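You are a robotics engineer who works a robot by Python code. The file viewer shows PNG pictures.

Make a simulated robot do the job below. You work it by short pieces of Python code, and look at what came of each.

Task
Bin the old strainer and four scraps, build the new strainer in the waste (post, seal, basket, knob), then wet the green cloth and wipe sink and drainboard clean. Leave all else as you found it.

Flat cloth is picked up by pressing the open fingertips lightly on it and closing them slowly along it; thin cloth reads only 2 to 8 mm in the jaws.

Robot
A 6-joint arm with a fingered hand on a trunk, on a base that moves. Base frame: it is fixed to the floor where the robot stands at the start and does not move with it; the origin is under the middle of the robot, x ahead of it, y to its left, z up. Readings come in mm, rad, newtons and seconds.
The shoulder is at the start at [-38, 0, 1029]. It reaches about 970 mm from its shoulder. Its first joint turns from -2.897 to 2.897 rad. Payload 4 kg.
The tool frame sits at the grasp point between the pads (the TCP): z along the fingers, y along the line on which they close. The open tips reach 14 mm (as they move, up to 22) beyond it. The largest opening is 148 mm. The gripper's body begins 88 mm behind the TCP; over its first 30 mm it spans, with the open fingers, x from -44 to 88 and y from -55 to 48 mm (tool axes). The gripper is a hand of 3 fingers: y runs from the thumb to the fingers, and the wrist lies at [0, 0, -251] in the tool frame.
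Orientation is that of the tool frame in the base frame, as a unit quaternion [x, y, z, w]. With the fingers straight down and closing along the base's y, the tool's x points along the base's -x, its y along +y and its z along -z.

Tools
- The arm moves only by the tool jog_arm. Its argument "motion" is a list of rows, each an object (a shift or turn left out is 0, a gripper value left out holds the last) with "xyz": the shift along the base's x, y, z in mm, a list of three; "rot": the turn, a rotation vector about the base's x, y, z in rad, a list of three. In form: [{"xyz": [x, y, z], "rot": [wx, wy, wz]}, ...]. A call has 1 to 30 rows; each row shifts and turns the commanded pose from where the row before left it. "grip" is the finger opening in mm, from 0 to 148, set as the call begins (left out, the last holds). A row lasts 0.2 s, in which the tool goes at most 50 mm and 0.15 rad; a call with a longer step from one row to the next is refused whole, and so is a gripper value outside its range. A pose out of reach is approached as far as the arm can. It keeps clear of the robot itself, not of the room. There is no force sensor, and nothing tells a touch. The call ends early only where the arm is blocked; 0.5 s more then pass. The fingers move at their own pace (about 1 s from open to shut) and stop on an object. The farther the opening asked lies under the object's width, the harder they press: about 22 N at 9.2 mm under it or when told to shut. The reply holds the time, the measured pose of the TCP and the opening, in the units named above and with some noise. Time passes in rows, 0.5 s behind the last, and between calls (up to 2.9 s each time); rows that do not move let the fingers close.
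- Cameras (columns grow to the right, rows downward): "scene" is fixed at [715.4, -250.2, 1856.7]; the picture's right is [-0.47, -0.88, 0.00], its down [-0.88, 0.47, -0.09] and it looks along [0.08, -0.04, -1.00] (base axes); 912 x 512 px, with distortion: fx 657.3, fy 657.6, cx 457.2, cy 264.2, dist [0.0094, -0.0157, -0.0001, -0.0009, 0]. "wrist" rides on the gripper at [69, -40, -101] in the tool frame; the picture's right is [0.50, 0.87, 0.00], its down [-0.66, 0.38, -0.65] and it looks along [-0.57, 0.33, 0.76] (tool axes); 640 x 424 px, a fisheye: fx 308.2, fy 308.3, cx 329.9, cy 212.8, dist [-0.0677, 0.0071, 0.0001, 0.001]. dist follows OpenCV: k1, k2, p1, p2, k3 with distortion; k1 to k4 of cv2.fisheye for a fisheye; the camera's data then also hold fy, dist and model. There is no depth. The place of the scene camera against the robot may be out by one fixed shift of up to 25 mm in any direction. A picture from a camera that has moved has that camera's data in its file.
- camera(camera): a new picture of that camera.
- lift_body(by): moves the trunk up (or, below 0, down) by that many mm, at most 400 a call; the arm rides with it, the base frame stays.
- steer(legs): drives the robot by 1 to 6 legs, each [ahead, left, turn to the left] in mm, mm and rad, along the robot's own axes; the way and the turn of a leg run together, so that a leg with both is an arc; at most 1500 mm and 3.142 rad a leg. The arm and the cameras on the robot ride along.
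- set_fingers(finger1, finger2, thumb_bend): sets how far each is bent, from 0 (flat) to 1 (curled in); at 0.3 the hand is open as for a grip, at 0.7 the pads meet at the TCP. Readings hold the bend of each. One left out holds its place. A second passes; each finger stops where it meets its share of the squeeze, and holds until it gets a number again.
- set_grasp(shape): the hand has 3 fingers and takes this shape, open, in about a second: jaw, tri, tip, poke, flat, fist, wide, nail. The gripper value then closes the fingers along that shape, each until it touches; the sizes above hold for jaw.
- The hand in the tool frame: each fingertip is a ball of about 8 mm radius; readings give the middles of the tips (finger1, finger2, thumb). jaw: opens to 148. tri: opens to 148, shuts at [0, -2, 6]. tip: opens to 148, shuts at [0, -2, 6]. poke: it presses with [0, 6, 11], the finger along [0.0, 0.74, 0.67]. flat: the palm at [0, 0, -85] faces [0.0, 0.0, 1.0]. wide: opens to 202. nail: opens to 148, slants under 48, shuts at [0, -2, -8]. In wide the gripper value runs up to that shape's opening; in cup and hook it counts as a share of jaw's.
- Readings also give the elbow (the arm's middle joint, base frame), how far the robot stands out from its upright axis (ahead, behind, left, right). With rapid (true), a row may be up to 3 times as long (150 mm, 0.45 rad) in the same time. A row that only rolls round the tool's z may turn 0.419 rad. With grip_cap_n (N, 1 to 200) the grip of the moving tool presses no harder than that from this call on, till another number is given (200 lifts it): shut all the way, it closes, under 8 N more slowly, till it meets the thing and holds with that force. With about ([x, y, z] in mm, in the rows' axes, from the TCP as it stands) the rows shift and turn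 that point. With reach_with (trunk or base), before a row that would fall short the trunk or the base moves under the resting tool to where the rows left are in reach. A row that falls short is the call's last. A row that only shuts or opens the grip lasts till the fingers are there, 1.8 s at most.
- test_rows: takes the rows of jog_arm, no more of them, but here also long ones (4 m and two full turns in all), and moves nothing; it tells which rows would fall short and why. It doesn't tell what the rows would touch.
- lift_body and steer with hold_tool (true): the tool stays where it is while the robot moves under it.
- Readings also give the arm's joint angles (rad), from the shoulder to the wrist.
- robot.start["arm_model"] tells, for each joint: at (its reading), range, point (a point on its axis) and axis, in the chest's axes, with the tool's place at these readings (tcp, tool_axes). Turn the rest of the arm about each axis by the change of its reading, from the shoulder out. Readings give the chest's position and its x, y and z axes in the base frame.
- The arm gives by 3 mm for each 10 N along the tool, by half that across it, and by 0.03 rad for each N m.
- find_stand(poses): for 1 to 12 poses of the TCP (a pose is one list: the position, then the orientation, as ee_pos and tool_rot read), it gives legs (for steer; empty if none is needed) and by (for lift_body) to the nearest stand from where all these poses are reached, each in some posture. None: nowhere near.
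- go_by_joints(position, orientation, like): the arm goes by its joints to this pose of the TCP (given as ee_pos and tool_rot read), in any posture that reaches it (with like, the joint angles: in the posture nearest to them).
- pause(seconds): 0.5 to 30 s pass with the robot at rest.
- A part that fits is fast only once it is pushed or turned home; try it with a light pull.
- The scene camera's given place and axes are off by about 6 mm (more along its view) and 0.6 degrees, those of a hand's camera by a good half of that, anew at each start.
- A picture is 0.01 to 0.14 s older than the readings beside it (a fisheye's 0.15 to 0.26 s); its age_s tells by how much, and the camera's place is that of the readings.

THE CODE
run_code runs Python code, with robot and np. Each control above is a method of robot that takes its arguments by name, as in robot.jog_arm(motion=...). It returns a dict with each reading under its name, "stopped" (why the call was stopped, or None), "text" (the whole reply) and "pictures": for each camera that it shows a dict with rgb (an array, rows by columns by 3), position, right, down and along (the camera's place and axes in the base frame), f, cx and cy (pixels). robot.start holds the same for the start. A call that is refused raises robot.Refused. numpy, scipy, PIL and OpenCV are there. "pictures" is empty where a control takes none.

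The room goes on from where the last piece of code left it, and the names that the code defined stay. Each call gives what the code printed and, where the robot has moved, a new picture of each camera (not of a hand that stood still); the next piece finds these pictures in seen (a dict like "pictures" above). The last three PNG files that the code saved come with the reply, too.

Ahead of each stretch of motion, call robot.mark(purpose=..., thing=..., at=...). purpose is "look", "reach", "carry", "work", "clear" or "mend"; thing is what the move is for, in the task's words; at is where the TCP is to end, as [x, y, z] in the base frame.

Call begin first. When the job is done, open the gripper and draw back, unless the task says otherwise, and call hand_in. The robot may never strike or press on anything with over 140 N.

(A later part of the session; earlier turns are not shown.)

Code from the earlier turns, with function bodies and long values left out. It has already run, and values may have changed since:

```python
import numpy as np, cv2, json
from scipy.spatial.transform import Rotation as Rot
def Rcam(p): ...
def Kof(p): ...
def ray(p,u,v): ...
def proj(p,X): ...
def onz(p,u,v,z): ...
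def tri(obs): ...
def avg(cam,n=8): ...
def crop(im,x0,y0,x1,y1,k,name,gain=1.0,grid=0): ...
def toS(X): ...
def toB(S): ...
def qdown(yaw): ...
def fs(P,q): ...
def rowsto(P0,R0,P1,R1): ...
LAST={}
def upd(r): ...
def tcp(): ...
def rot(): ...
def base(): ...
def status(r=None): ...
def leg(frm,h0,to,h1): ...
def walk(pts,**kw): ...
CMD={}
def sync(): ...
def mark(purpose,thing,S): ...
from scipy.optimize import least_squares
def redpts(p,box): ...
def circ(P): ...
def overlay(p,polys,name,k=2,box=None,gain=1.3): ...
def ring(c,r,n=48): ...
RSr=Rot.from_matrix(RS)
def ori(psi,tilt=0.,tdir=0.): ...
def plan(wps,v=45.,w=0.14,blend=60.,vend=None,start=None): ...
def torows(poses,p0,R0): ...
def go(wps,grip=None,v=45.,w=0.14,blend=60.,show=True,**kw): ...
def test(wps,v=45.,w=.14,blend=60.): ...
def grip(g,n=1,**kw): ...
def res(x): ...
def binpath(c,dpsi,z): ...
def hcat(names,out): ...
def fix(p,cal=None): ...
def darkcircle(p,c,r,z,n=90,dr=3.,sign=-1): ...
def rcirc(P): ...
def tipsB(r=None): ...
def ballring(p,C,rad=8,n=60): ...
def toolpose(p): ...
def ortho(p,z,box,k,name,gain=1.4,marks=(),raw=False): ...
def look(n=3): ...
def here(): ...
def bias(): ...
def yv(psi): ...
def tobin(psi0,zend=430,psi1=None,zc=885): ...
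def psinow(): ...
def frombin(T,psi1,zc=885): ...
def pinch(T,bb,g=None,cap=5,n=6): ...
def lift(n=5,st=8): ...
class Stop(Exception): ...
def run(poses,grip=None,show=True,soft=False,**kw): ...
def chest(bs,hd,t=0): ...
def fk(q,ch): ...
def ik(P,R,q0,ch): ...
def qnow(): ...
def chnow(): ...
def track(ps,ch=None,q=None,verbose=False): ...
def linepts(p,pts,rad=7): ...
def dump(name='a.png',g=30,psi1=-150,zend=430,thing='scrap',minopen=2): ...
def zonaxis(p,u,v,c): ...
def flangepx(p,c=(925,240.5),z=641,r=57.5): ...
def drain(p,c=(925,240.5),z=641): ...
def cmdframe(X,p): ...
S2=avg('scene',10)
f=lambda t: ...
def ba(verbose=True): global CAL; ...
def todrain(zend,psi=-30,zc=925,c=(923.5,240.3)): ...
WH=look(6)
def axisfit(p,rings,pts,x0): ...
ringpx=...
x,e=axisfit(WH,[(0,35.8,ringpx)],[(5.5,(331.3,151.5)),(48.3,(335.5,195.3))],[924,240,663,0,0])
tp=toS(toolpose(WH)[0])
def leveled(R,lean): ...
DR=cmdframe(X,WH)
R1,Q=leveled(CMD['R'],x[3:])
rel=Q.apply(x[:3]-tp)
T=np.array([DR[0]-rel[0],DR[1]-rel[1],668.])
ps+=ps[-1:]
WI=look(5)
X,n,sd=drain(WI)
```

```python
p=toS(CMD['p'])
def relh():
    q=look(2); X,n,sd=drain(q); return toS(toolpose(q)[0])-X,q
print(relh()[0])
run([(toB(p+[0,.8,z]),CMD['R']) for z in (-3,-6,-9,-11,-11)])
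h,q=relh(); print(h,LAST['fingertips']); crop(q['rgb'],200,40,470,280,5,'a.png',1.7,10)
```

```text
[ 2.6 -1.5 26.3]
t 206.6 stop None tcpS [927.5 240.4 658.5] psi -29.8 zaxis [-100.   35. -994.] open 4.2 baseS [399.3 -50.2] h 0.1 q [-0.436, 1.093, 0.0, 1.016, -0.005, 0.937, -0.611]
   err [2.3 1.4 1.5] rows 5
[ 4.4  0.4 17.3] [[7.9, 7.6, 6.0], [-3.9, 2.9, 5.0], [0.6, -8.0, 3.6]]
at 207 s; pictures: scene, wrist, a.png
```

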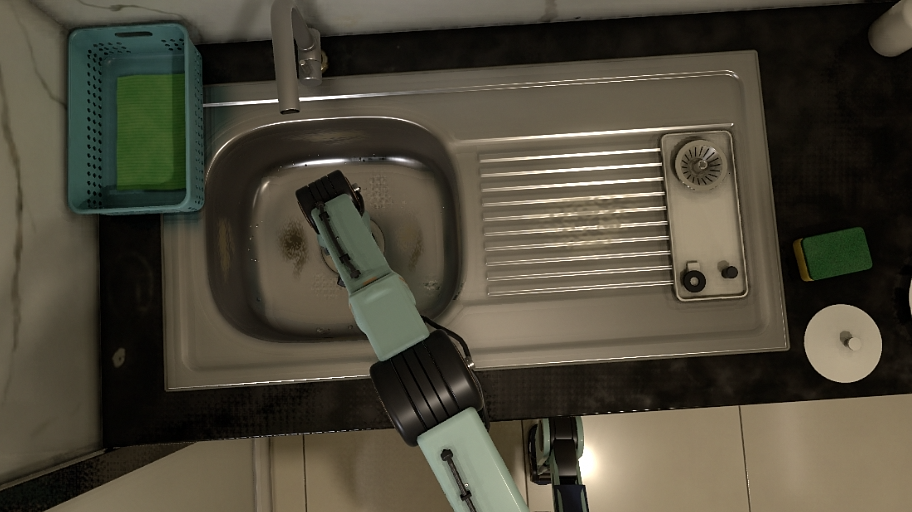

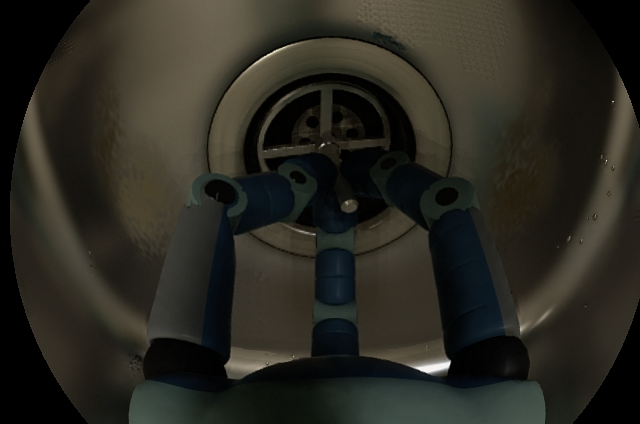

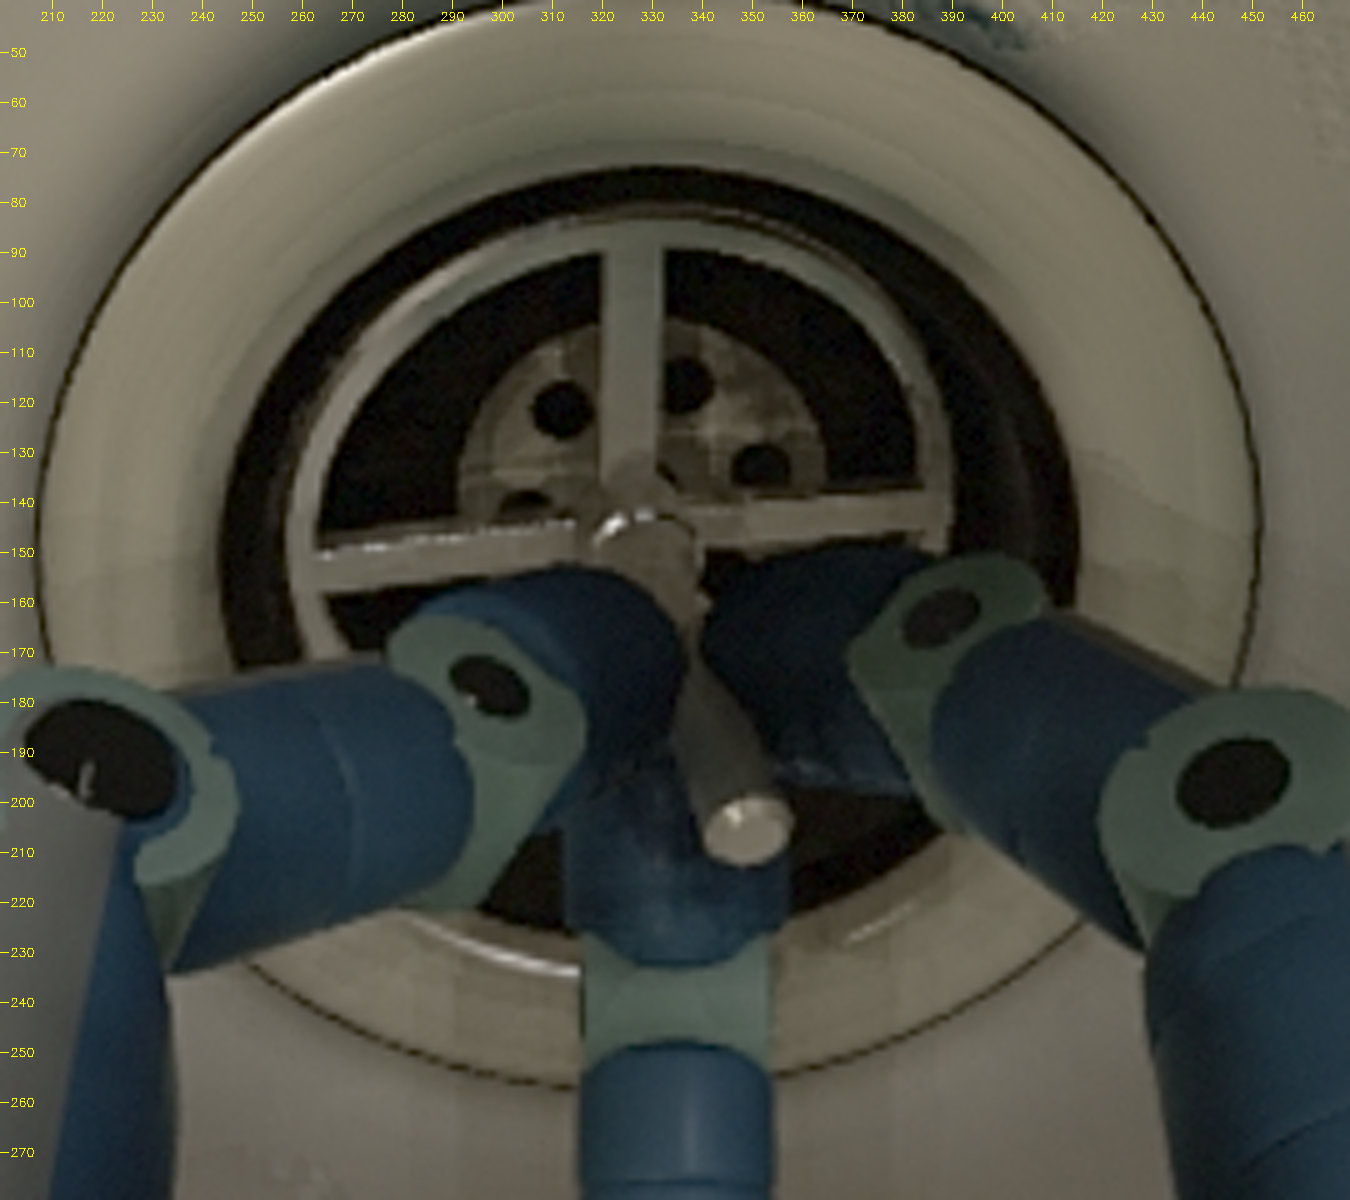

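```python
WJ=look(8); XJ,n,sd=drain(WJ)
ringJ=[(256.5,150),(258,132),(266,113),(282,95.5),(303,84.5),(328,80.5),(350,84),(370,95.5),(383,112),(389.5,132),(390,145),(259,166)]
x,e=axisfit(WJ,[(0,35.8,ringJ)],[(5.5,(328.5,149)),(48.3,(349.3,206))],[924,240,623,0,0]); print('now',x[:3]-XJ,np.degrees(x[3:]),e,'rel tool',x[:3]-toS(toolpose(WJ)[0]))
XI,n,sd=drain(WI)
ringI=[(263,150),(264.5,133),(272,114),(287,97),(305,86.5),(331,81.5),(357,86),(377,97.5),(391,116),(397.5,135),(398,147)]
x,e=axisfit(WI,[(0,35.8,ringI)],[(5.5,(331.3,151.3)),(48.3,(335.7,199))],[924,240,623,0,0]); print('before',x[:3]-XI,np.degrees(x[3:]),e)
crop(WJ['rgb'],230,55,430,240,6,'a.png',2.6,10)
crop(WH['rgb'],245,45,415,160,7,'b.png',2.6,10)
crop(S2['rgb'],325,217,382,274,18,'c.png',2.4,10)
```

```text
now [  0.2  -2.  -22.2] [ 7.1 10. ] [-0.4 -0.2  0.2  0.5  0.3  0.  -0.2 -0.6 -0.9 -0.2  0.7  0.2  0.6  0.9
  0.3  0.2 -0.4  0.1] rel tool [ -4.2  -2.4 -39.4]
before [ -0.2  -0.9 -14.4] [2.  0.1] [ 0.3 -0.2 -0.2 -0.1  0.   0.   0.1  0.1 -0.3 -0.   0.2 -0.1  0.2 -0.
 -0.  -0.  -0. ]
at 207 s; pictures: a.png, b.png, c.png
```

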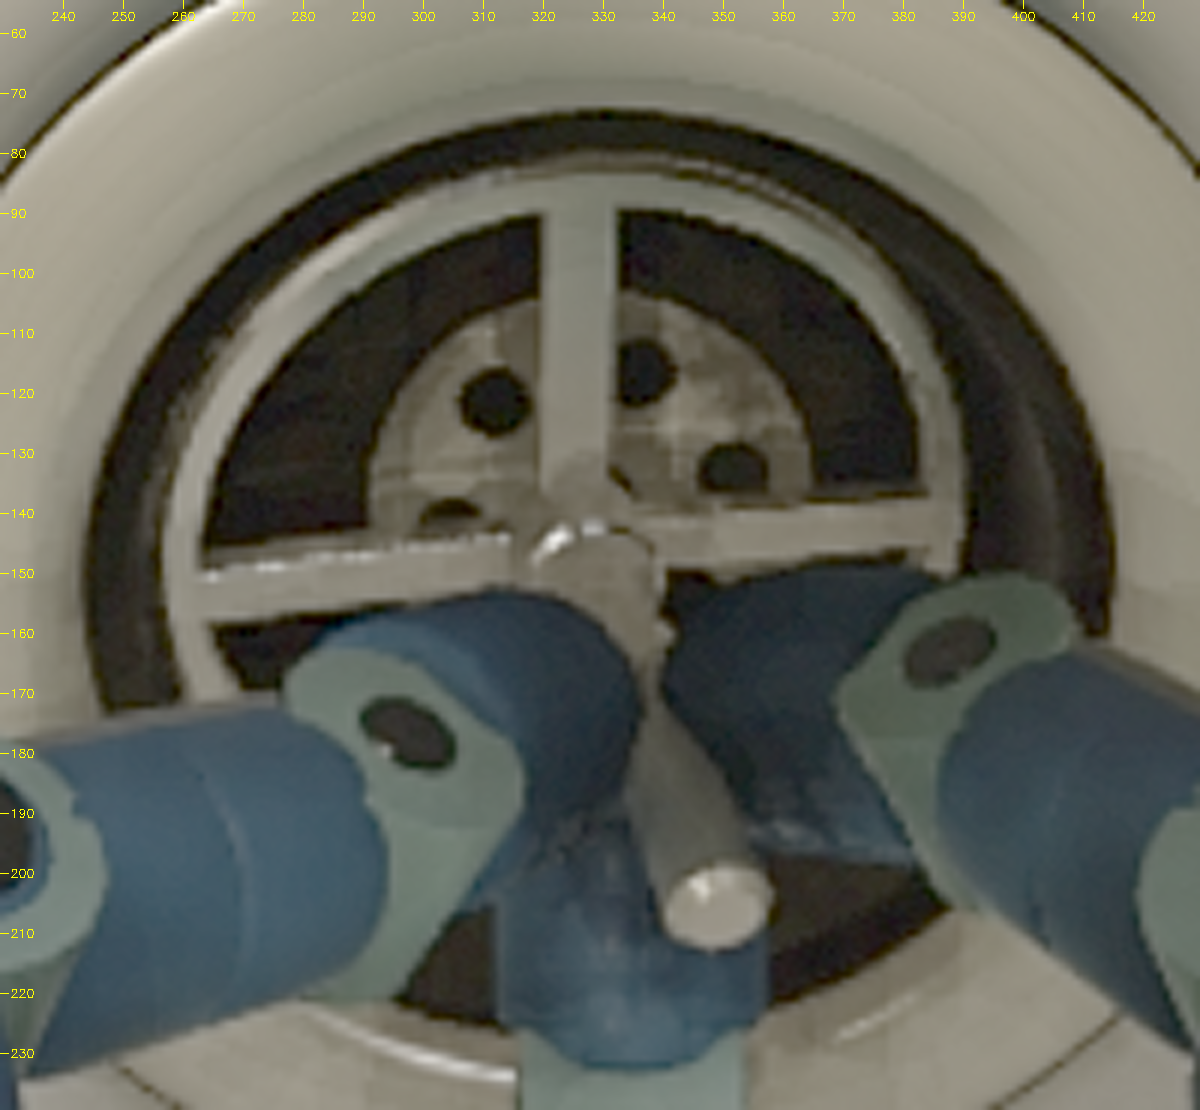

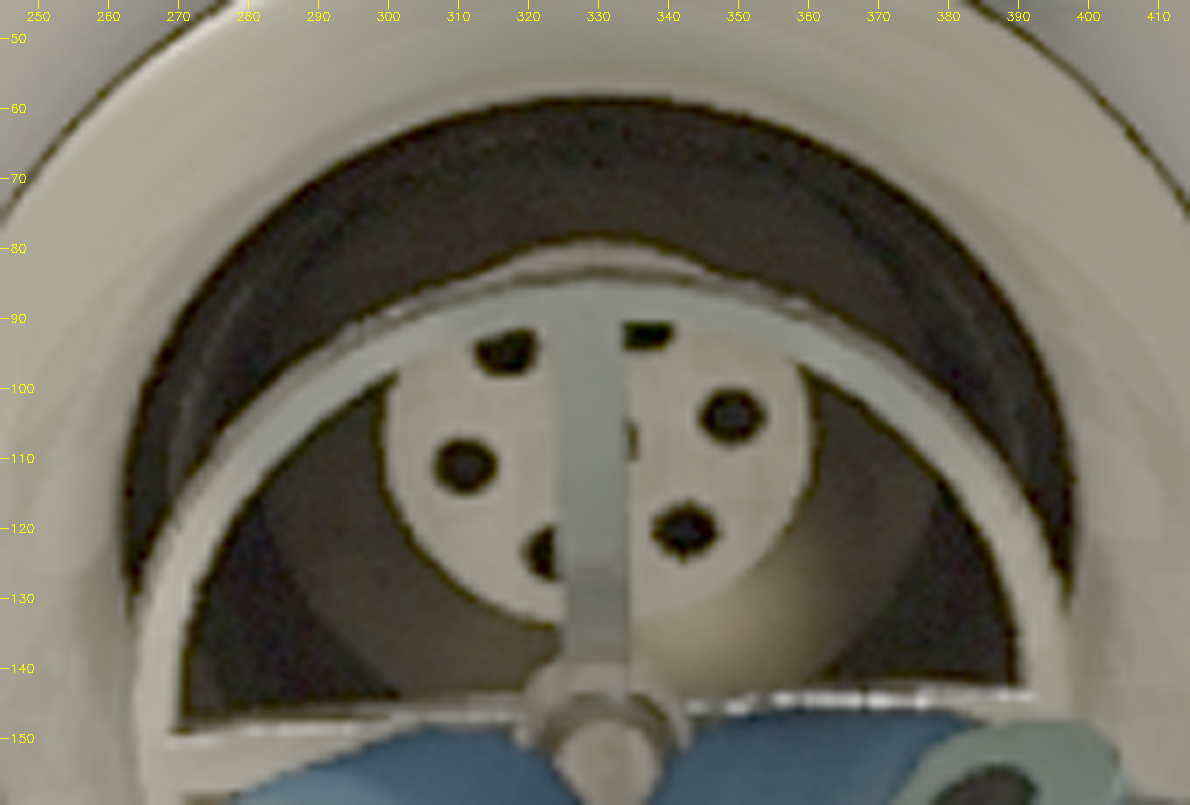

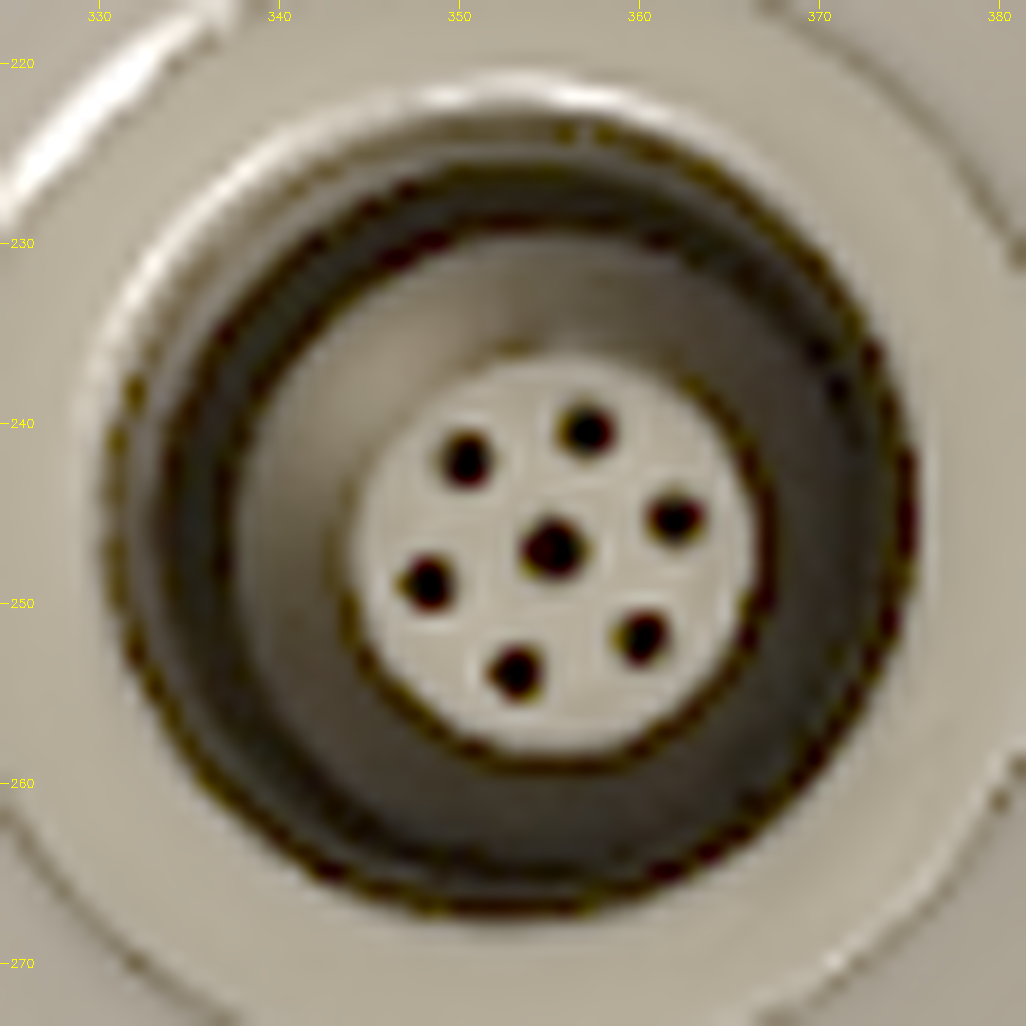

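```python
p=toS(CMD['p']); mark('mend','post',p+[1,2.5,4])
run([(toB(p+d),CMD['R']) for d in np.array([[0,0,3],[.5,1.2,4],[1,2.5,4],[1,2.5,4]])])
WJ=look(6); XJ,n,sd=drain(WJ); print(toS(toolpose(WJ)[0])-XJ,LAST['fingertips'])
crop(WJ['rgb'],230,55,430,240,6,'a.png',2.4,10)
```

```text
t 207.9 stop None tcpS [926.4 242.5 661. ] psi -29.9 zaxis [-102.   33. -994.] open 4.1 baseS [399.2 -50.3] h 0.1 q [-0.438, 1.094, 0.0, 1.011, -0.007, 0.946, -0.609]
   err [0.3 0.9 0. ] rows 4
[ 3.1  1.2 18.3] [[7.7, 6.2, 6.3], [-3.5, 3.2, 3.0], [-0.2, -9.9, 4.6]]
at 208 s; pictures: scene, wrist, a.png
```

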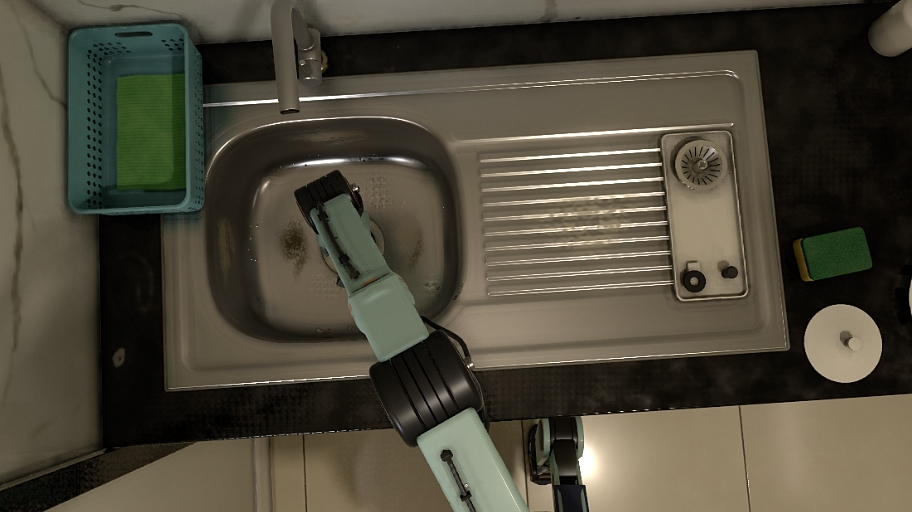

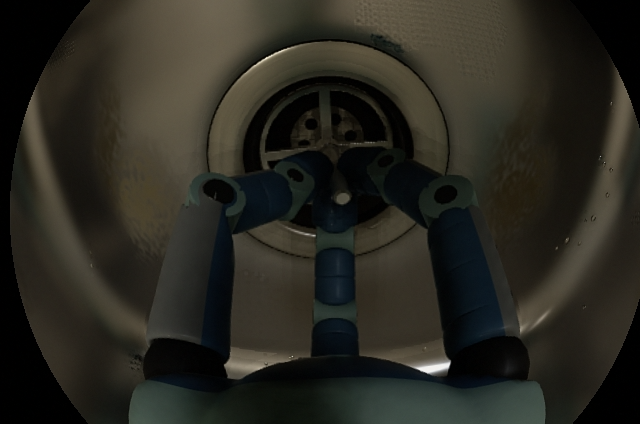

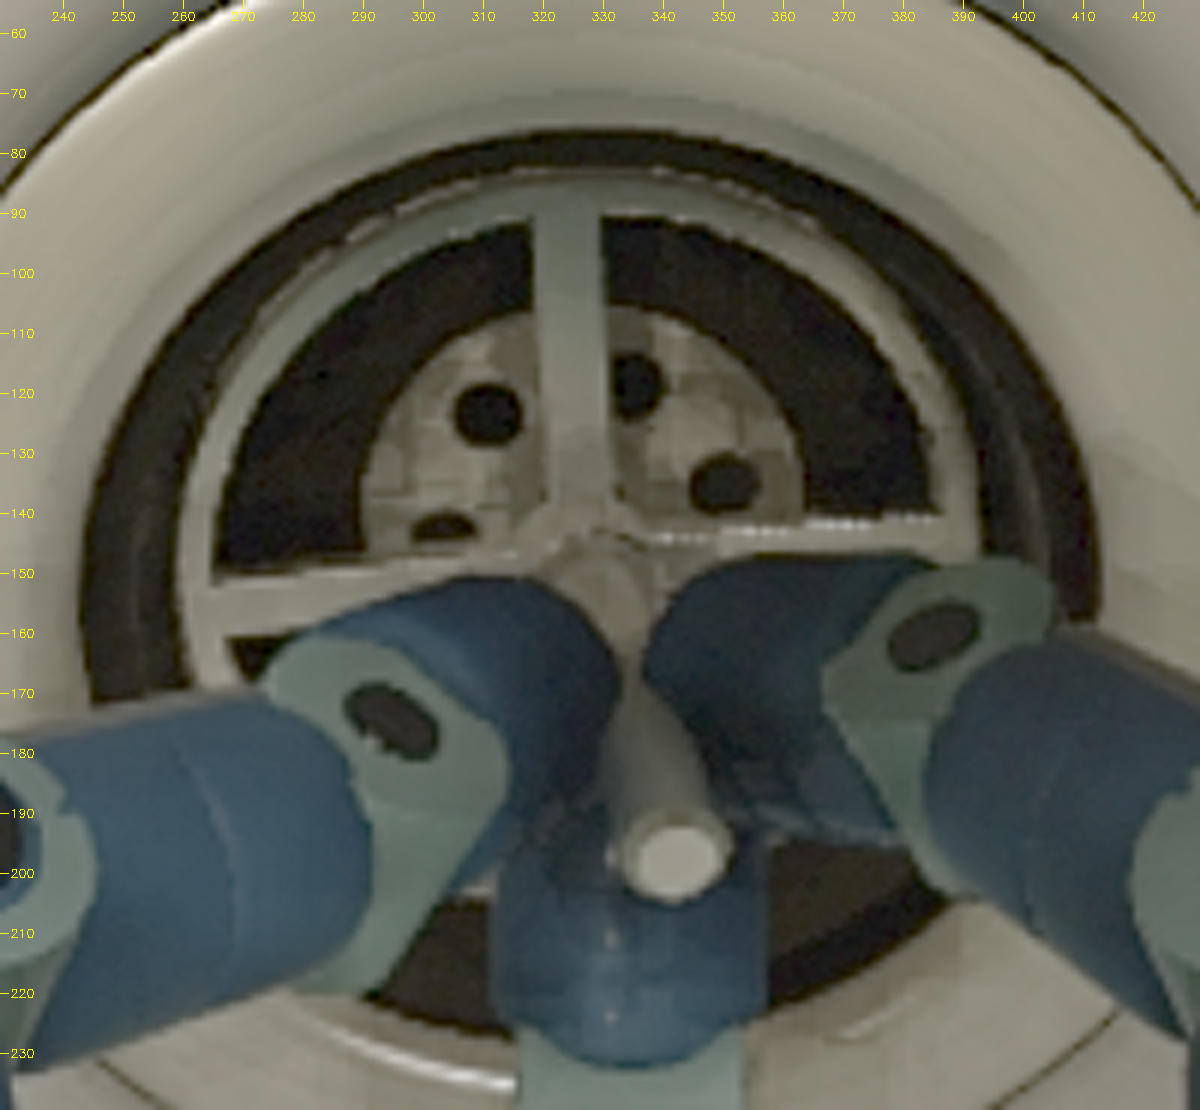

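```python
def edgering(p,x,h,R,dr=2.0,n=72,sign=1,amin=0,amax=360,thr=5):
    "edge points near a ring of the posed axis; sign 1: bright inside, dark outside"
    F=fix(p); g=cv2.GaussianBlur(p['rgb'].astype(np.float32).mean(2),(0,0),.6)
    nn=np.array([x[3],x[4],1.]);nn/=np.linalg.norm(nn);e1=np.cross([0,1,0],nn);e1/=np.linalg.norm(e1);e2=np.cross(nn,e1);out=[]
    for a in np.radians(np.linspace(amin,amax,n)):
        rr=np.linspace(R-dr,R+dr,41)[:,None]; uv=proj(F,toB(x[:3]+h*nn+rr*(np.cos(a)*e1+np.sin(a)*e2))).astype(np.float32)
        val=cv2.remap(g,uv[None,:,0],uv[None,:,1],cv2.INTER_CUBIC)[0]; gr=-sign*(val[4:]-val[:-4]); i=np.argmax(gr)
        if 1<i<35 and gr[i]>thr*.4: out.append(uv[i+2])
    return out
ringJ=[(259,160),(259.5,148),(262,130),(270,112),(285,96),(304,86),(326,82.5),(350,85.5),(370,96),(385,114),(392.5,135),(393.5,146)]
pts=[(5.5,(328.7,151.5)),(48.3,(342.5,198))]
x,e=axisfit(WJ,[(0,35.8,ringJ)],pts,[924,240,623,0,0]); print('now',x[:3]-XJ,np.degrees(x[3:]),e,'rel tool',x[:3]-toS(toolpose(WJ)[0]))
rp=edgering(WJ,x,0,35.8,amin=95,amax=265,n=30,dr=1.2)
x,e=axisfit(WJ,[(0,35.8,rp)],pts*3,x); print('auto',len(rp),x[:3]-XJ,np.degrees(x[3:]),np.std(e))
# the step: light line in WH
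XH,_,_=drain(WH)
for z in (-10,-14,-18): print(z,circ(toS([onz(fix(WH),*q,XH[2]+z) for q in [(268.8,112),(271,100),(279,85),(290,74.5),(369,76),(380,86),(388,100),(390.5,113)]])-XH))
for z in (-24,-28): print(z,circ(toS([onz(fix(WH),*q,XH[2]+z) for q in [(282,118),(287,130),(297,141),(378.5,115),(373,129),(362,140)]])-XH))
```

```text
now [  0.6  -0.1 -21.8] [0.7 5.5] [ 0.6 -0.5 -0.4  0.   0.3  0.2 -0.2 -0.1 -0.2 -0.5 -0.1  0.5  0.   0.6
  0.   0.1 -0.2  0. ] rel tool [ -2.4  -1.3 -40.1]
auto 25 [  0.9  -0.1 -24.6] [2.4 5.9] 0.3743680451202252
-10 (array([-0.1, -0.4]), np.float64(37.53381588924025), np.float64(0.2289206396035399))
-14 (array([ 1.7, -0.4]), np.float64(38.4021602263533), np.float64(0.2342167155909854))
-18 (array([ 3.4, -0.4]), np.float64(39.27050456346631), np.float64(0.23951279157844174))
-24 (array([-2.3, -0.2]), np.float64(32.092878573794565), np.float64(0.252046560723869))
-28 (array([-0.8, -0.3]), np.float64(32.77973078831718), np.float64(0.25744086457224885))
at 208 s; pictures: none, as the robot has not moved
```

```python
p=toS(CMD['p']); mark('carry','post',p+[-.7,-3,-5])
run([(toB(p+d),CMD['R']) for d in np.array([[-.3,-1,-1.5],[-.5,-2,-3],[-.7,-3,-5],[-.7,-3,-5],[-.7,-3,-5]])])
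WJ=look(6); XJ,n,sd=drain(WJ); print(toS(toolpose(WJ)[0])-XJ,LAST['fingertips'])
crop(WJ['rgb'],230,55,430,240,6,'a.png',2.4,10)
```

```text
t 209.4 stop None tcpS [925.  240.  655.8] psi -29.8 zaxis [-102.   35. -994.] open 4.1 baseS [399.3 -50.2] h 0.1 q [-0.436, 1.096, 0.0, 1.021, -0.005, 0.934, -0.613]
   err [-0.4  1.5 -0.2] rows 5
[ 2.3 -1.1 14. ] [[8.2, 4.3, 5.6], [-4.7, 1.3, 4.6], [-0.2, -9.9, 4.6]]
at 209 s; pictures: scene, wrist, a.png
```

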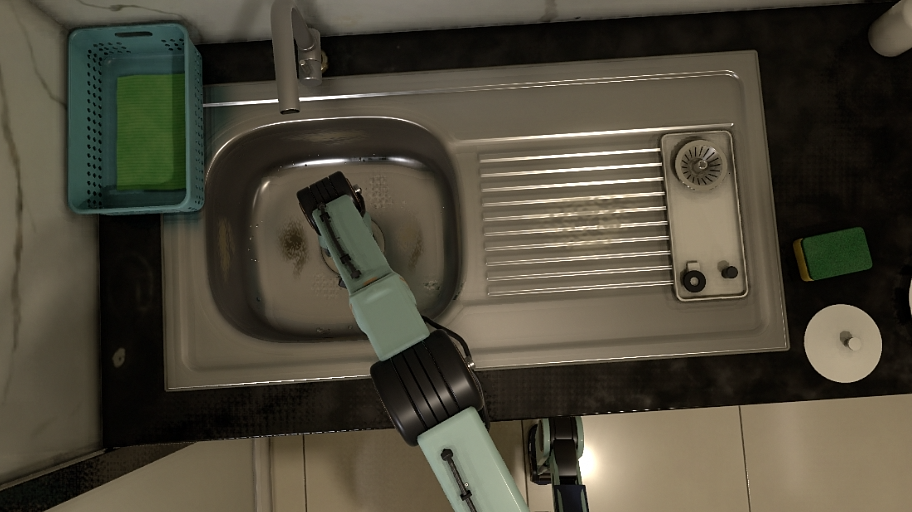

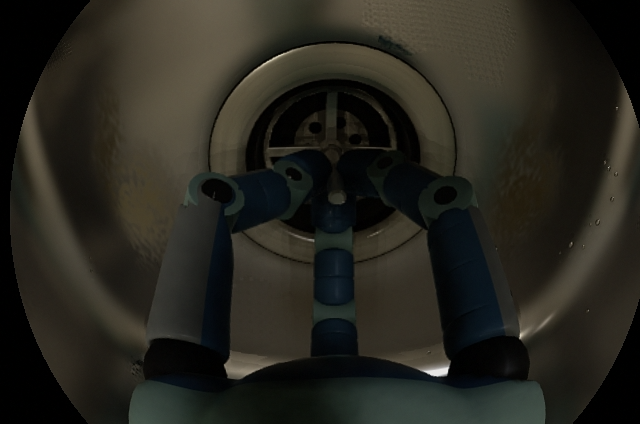

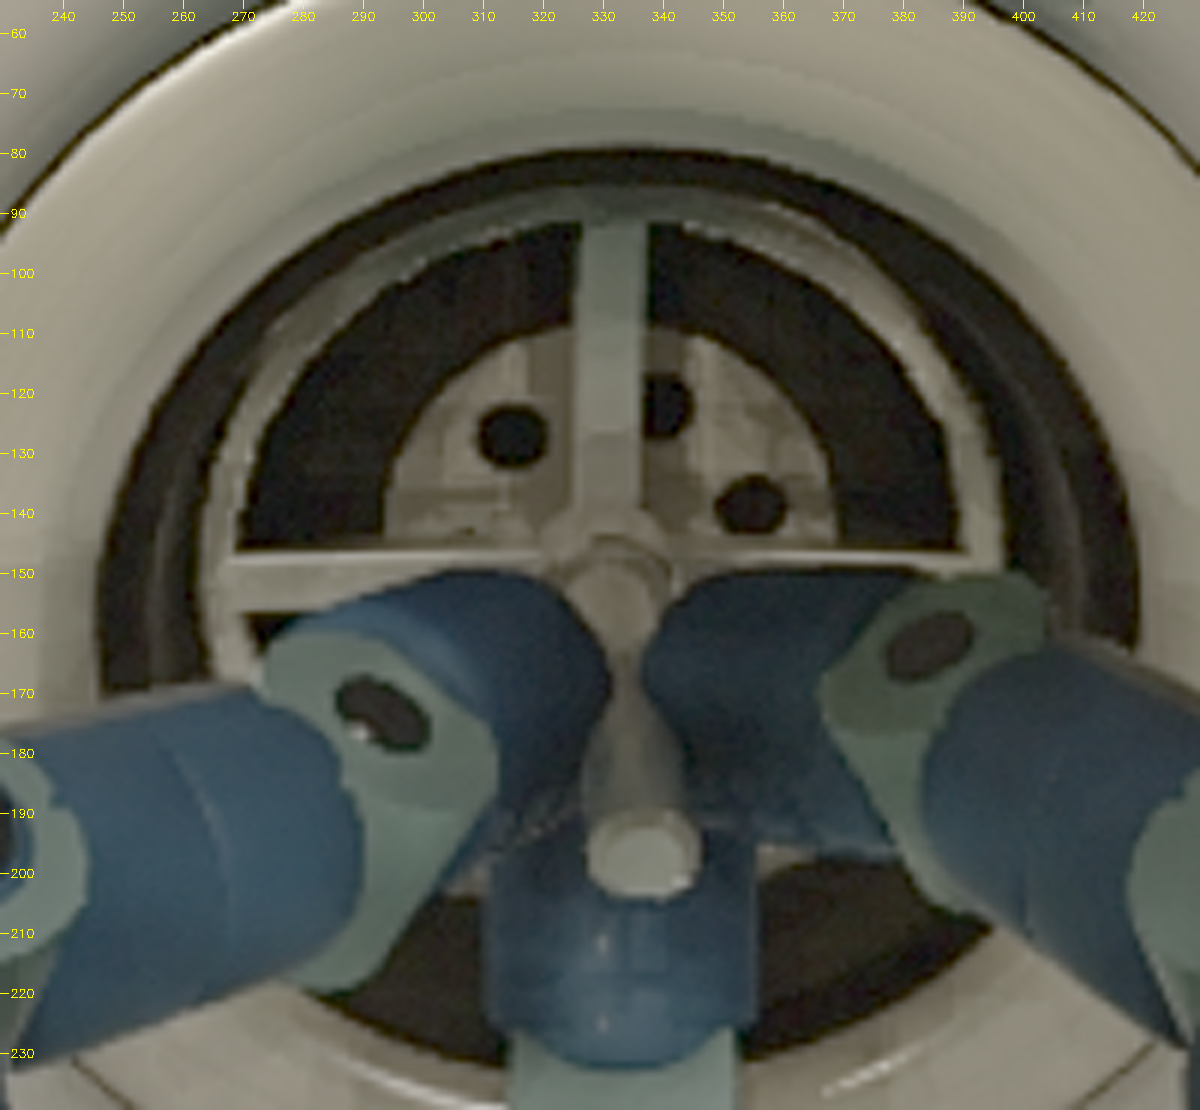

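```python
p=toS(CMD['p'])
run([(toB(p+d),CMD['R']) for d in np.array([[0,0,-2],[0,0,-4],[0,0,-5],[0,0,-5]])])
WJ=look(6); XJ,n,sd=drain(WJ); print(toS(toolpose(WJ)[0])-XJ,LAST['fingertips'])
crop(WJ['rgb'],230,55,430,240,6,'a.png',2.4,10)
```

```text
t 210.7 stop None tcpS [925.5 239.  649.9] psi -29.8 zaxis [-102.   35. -994.] open 4.1 baseS [399.3 -50.2] h 0.1 q [-0.435, 1.107, 0.0, 1.014, -0.005, 0.93, -0.614]
   err [ 0.1  0.4 -1.1] rows 4
[ 2.7 -1.7  9.1] [[8.5, 6.1, 5.9], [-4.7, 1.3, 4.6], [-0.2, -9.9, 4.6]]
at 211 s; pictures: scene, wrist, a.png
```

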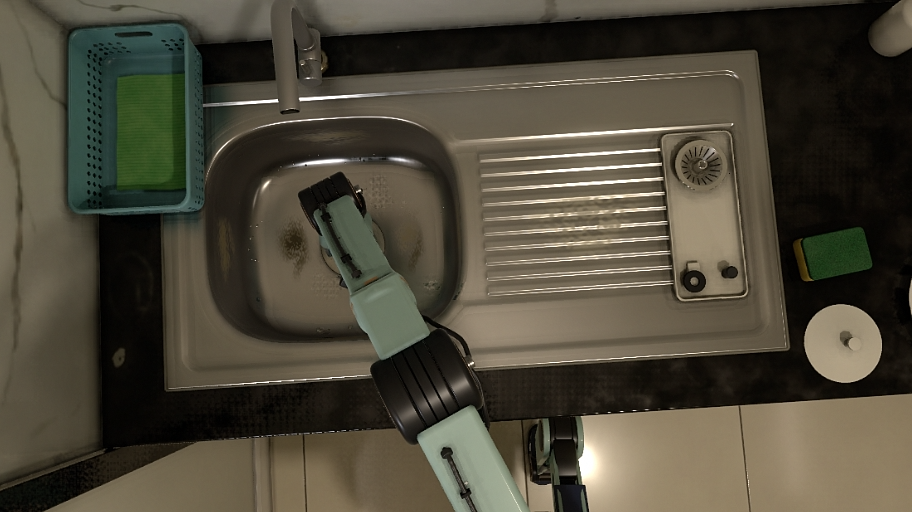

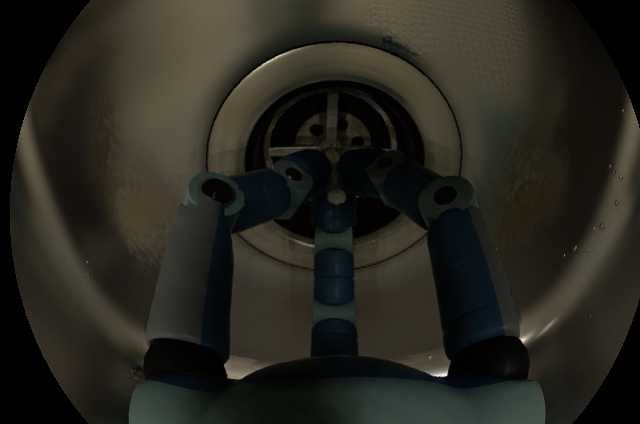

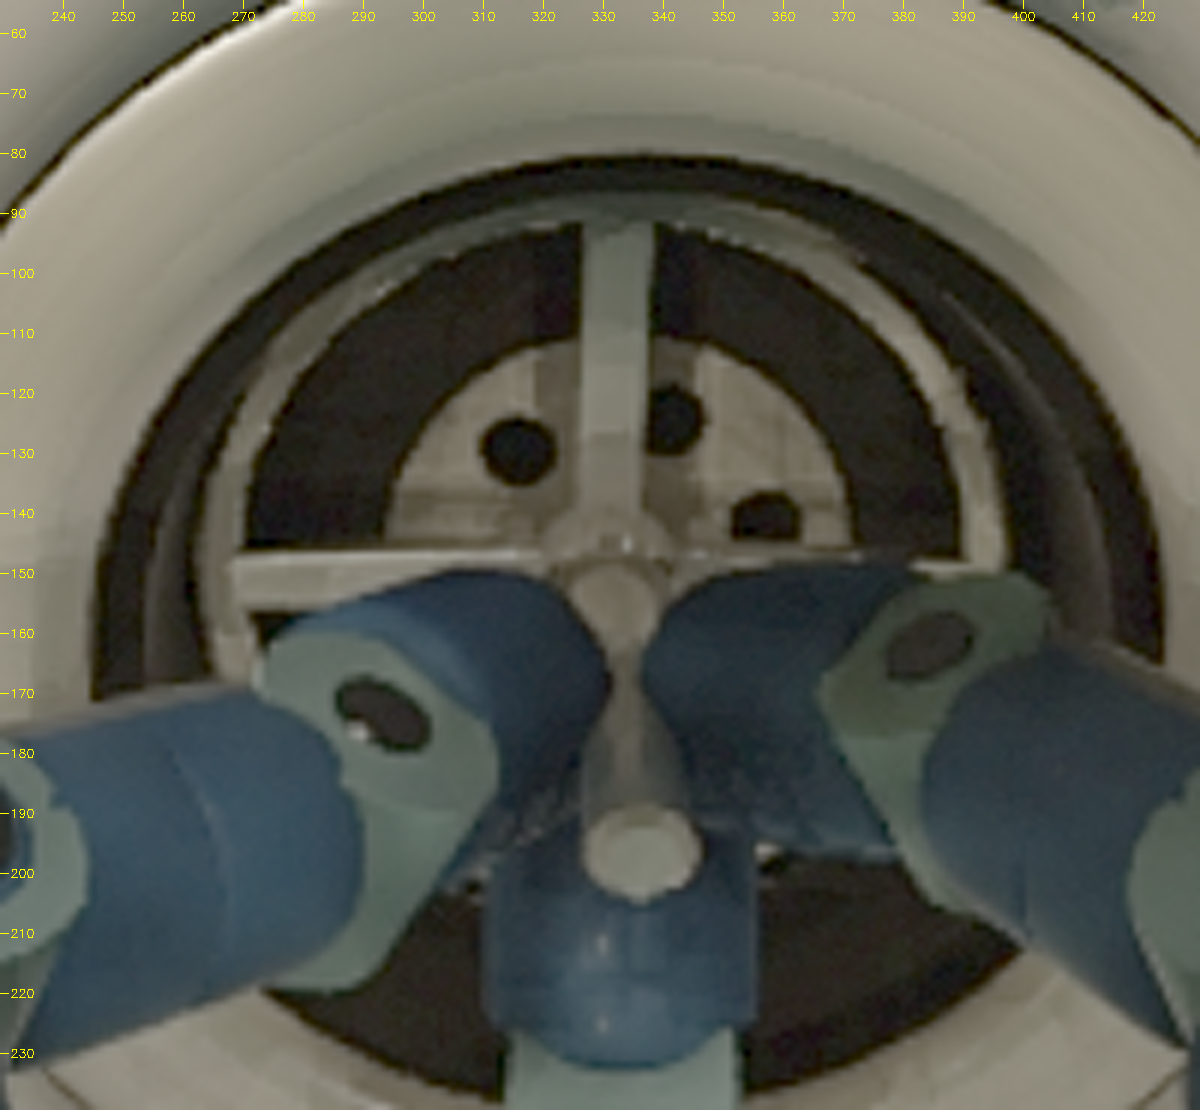

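```python
p=toS(CMD['p'])
run([(toB(p+d),CMD['R']) for d in np.array([[0,.4,-2],[0,.7,-4],[0,.7,-4],[0,.7,-4]])])
WJ=look(6); XJ,n,sd=drain(WJ); print(toS(toolpose(WJ)[0])-XJ,LAST['fingertips'])
crop(WJ['rgb'],230,55,430,240,6,'a.png',2.4,10)
```

```text
t 212.0 stop None tcpS [924.1 241.3 647.2] psi -29.9 zaxis [-104.   33. -994.] open 3.4 baseS [399.3 -50.2] h 0.1 q [-0.436, 1.115, 0.0, 1.009, -0.007, 0.927, -0.611]
   err [-1.3  2.1  0.2] rows 4
[ 1.9 -0.5  5.4] [[8.5, 6.1, 5.9], [-4.0, 3.3, 5.1], [-0.2, -9.9, 4.6]]
at 212 s; pictures: scene, wrist, a.png
```

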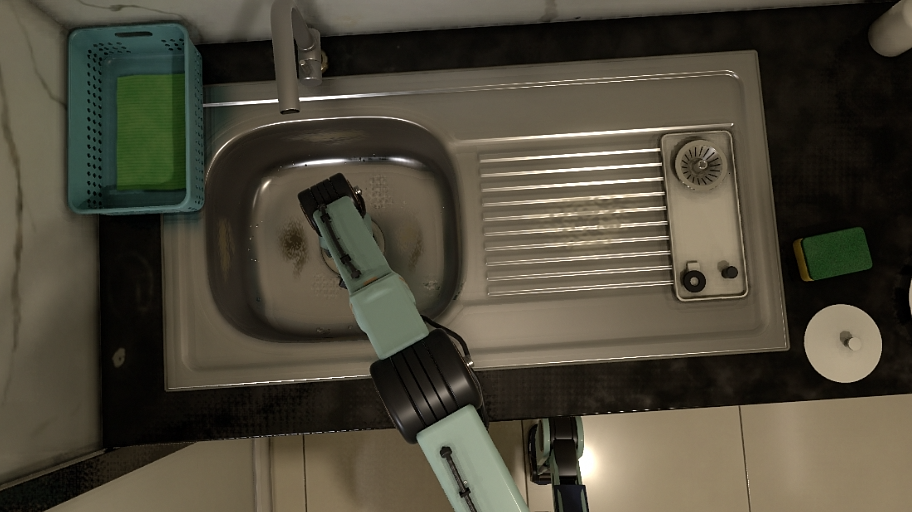

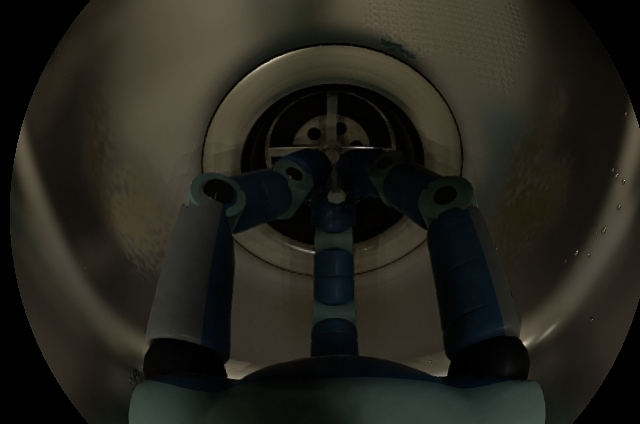

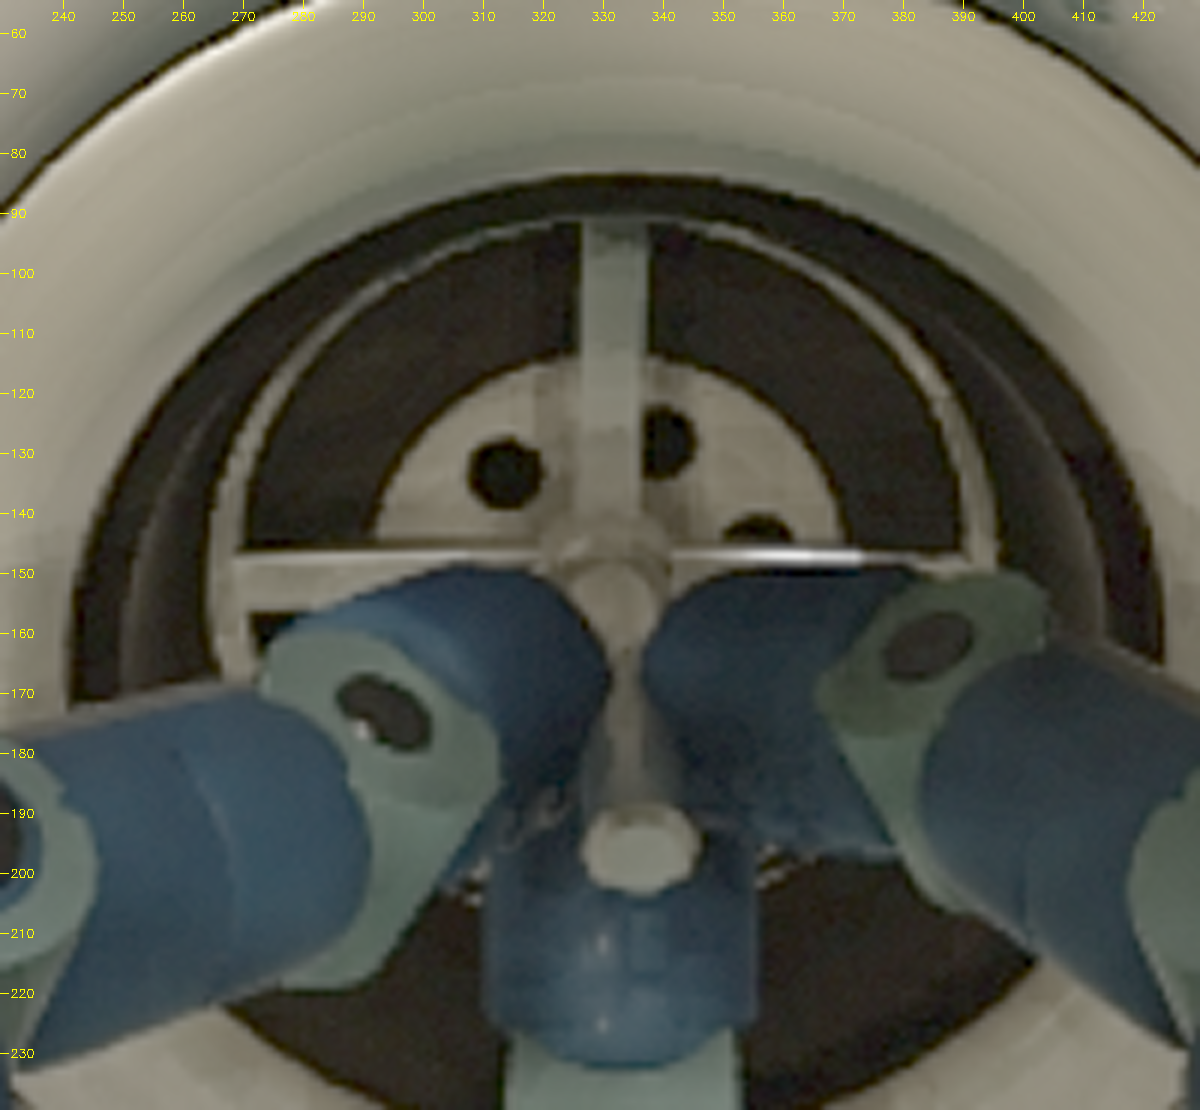

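```python
p=toS(CMD['p'])
run([(toB(p+d),CMD['R']) for d in np.array([[0.3,-.2,-2],[0.5,-.3,-4],[0.5,-.3,-4],[0.5,-.3,-4]])])
WJ=look(6); XJ,n,sd=drain(WJ); print(toS(toolpose(WJ)[0])-XJ,LAST['fingertips'])
crop(WJ['rgb'],230,55,430,240,6,'a.png',2.4,10)
```

```text
t 213.3 stop None tcpS [925.7 240.2 645.4] psi -29.8 zaxis [-104.   35. -994.] open 4.0 baseS [399.3 -50.2] h 0.1 q [-0.433, 1.121, 0.0, 1.004, -0.005, 0.927, -0.614]
   err [-0.2  1.2  2.4] rows 4
[ 2.6 -1.3  3.8] [[7.9, 5.1, 6.1], [-3.3, 1.7, 4.3], [-0.2, -9.9, 4.6]]
at 213 s; pictures: scene, wrist, a.png
```

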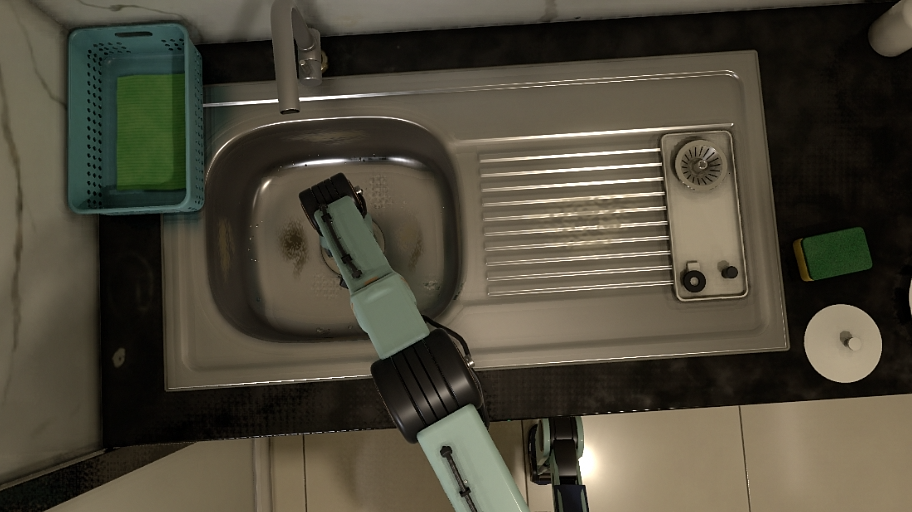

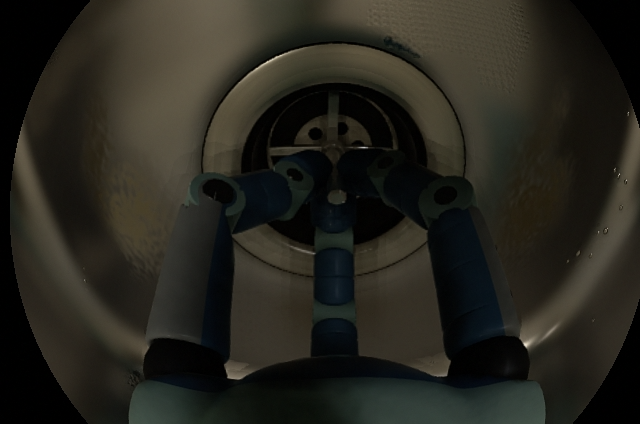

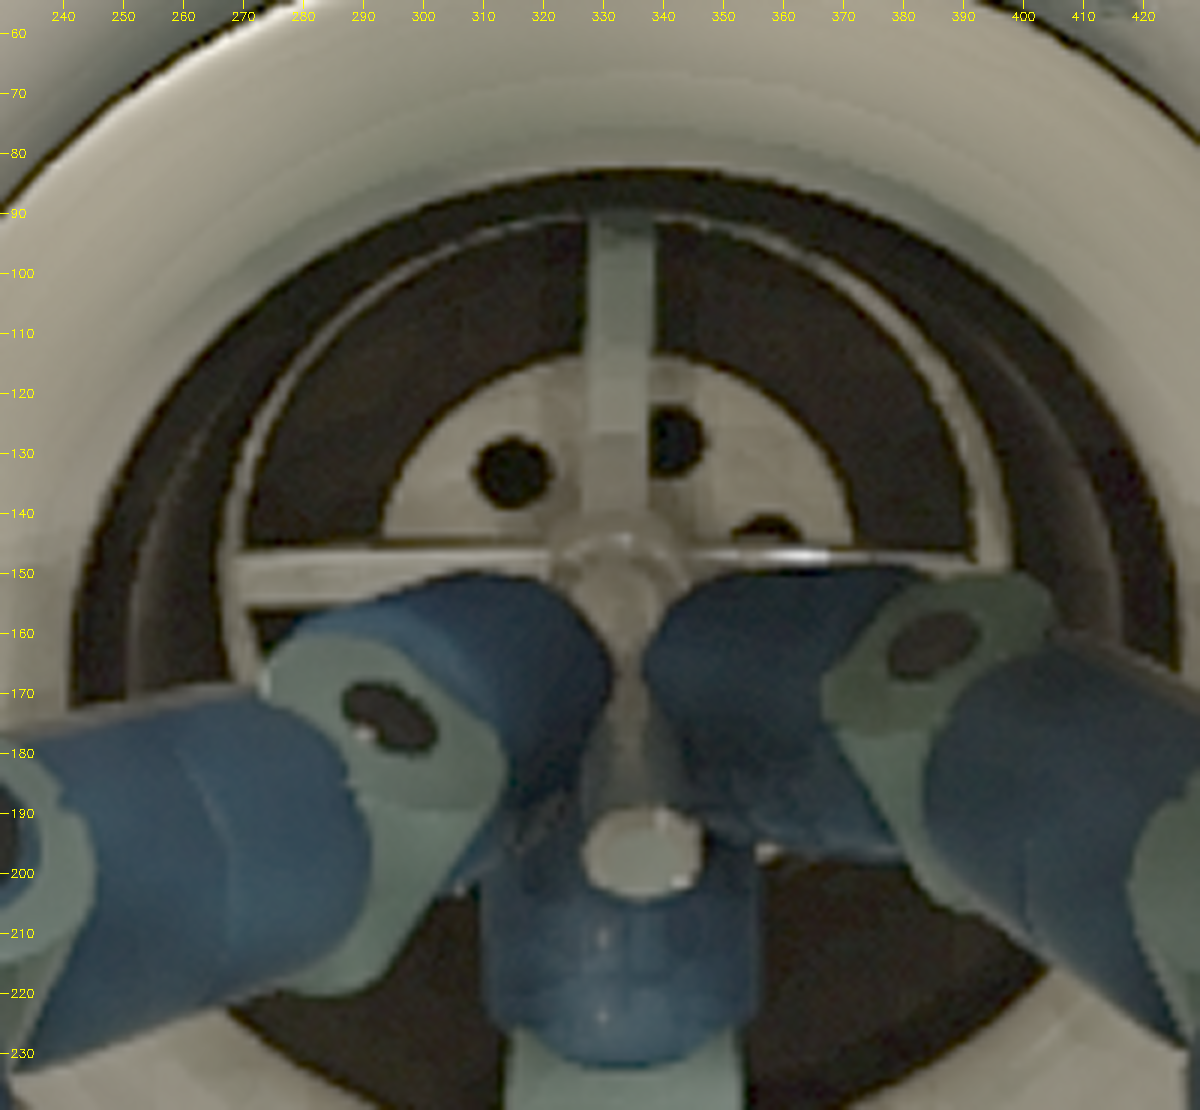

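```python
p=toS(CMD['p']); mark('clear','post',[923,240,700])
run([(toB(p+d),CMD['R']) for d in np.array([[0,0,2]]*3)],grip=22,show=False)
ps=plan([(p+[-1,0,22],None,10),([923,240,700],ori(-30),20)],blend=10); ps+=ps[-1:]
run(ps)
WK=look(8); XK,n,sd=drain(WK); print(XK,cmdframe(XK,WK))
crop(WK['rgb'],230,30,430,220,6,'a.png',1.9,10)
```

```text
t 215.8 stop None tcpS [923.6 240.4 700. ] psi -29.8 zaxis [   -2.     0. -1000.] open 21.9 baseS [399.3 -50.2] h 0.1 q [-0.471, 0.953, 0.0, 1.196, -0.113, 0.831, -0.506]
   err [0.6 0.4 0. ] rows 6
[924.8 239.5 646.4] [923.9 239.7 647.5]
at 216 s; pictures: scene, wrist, a.png
```

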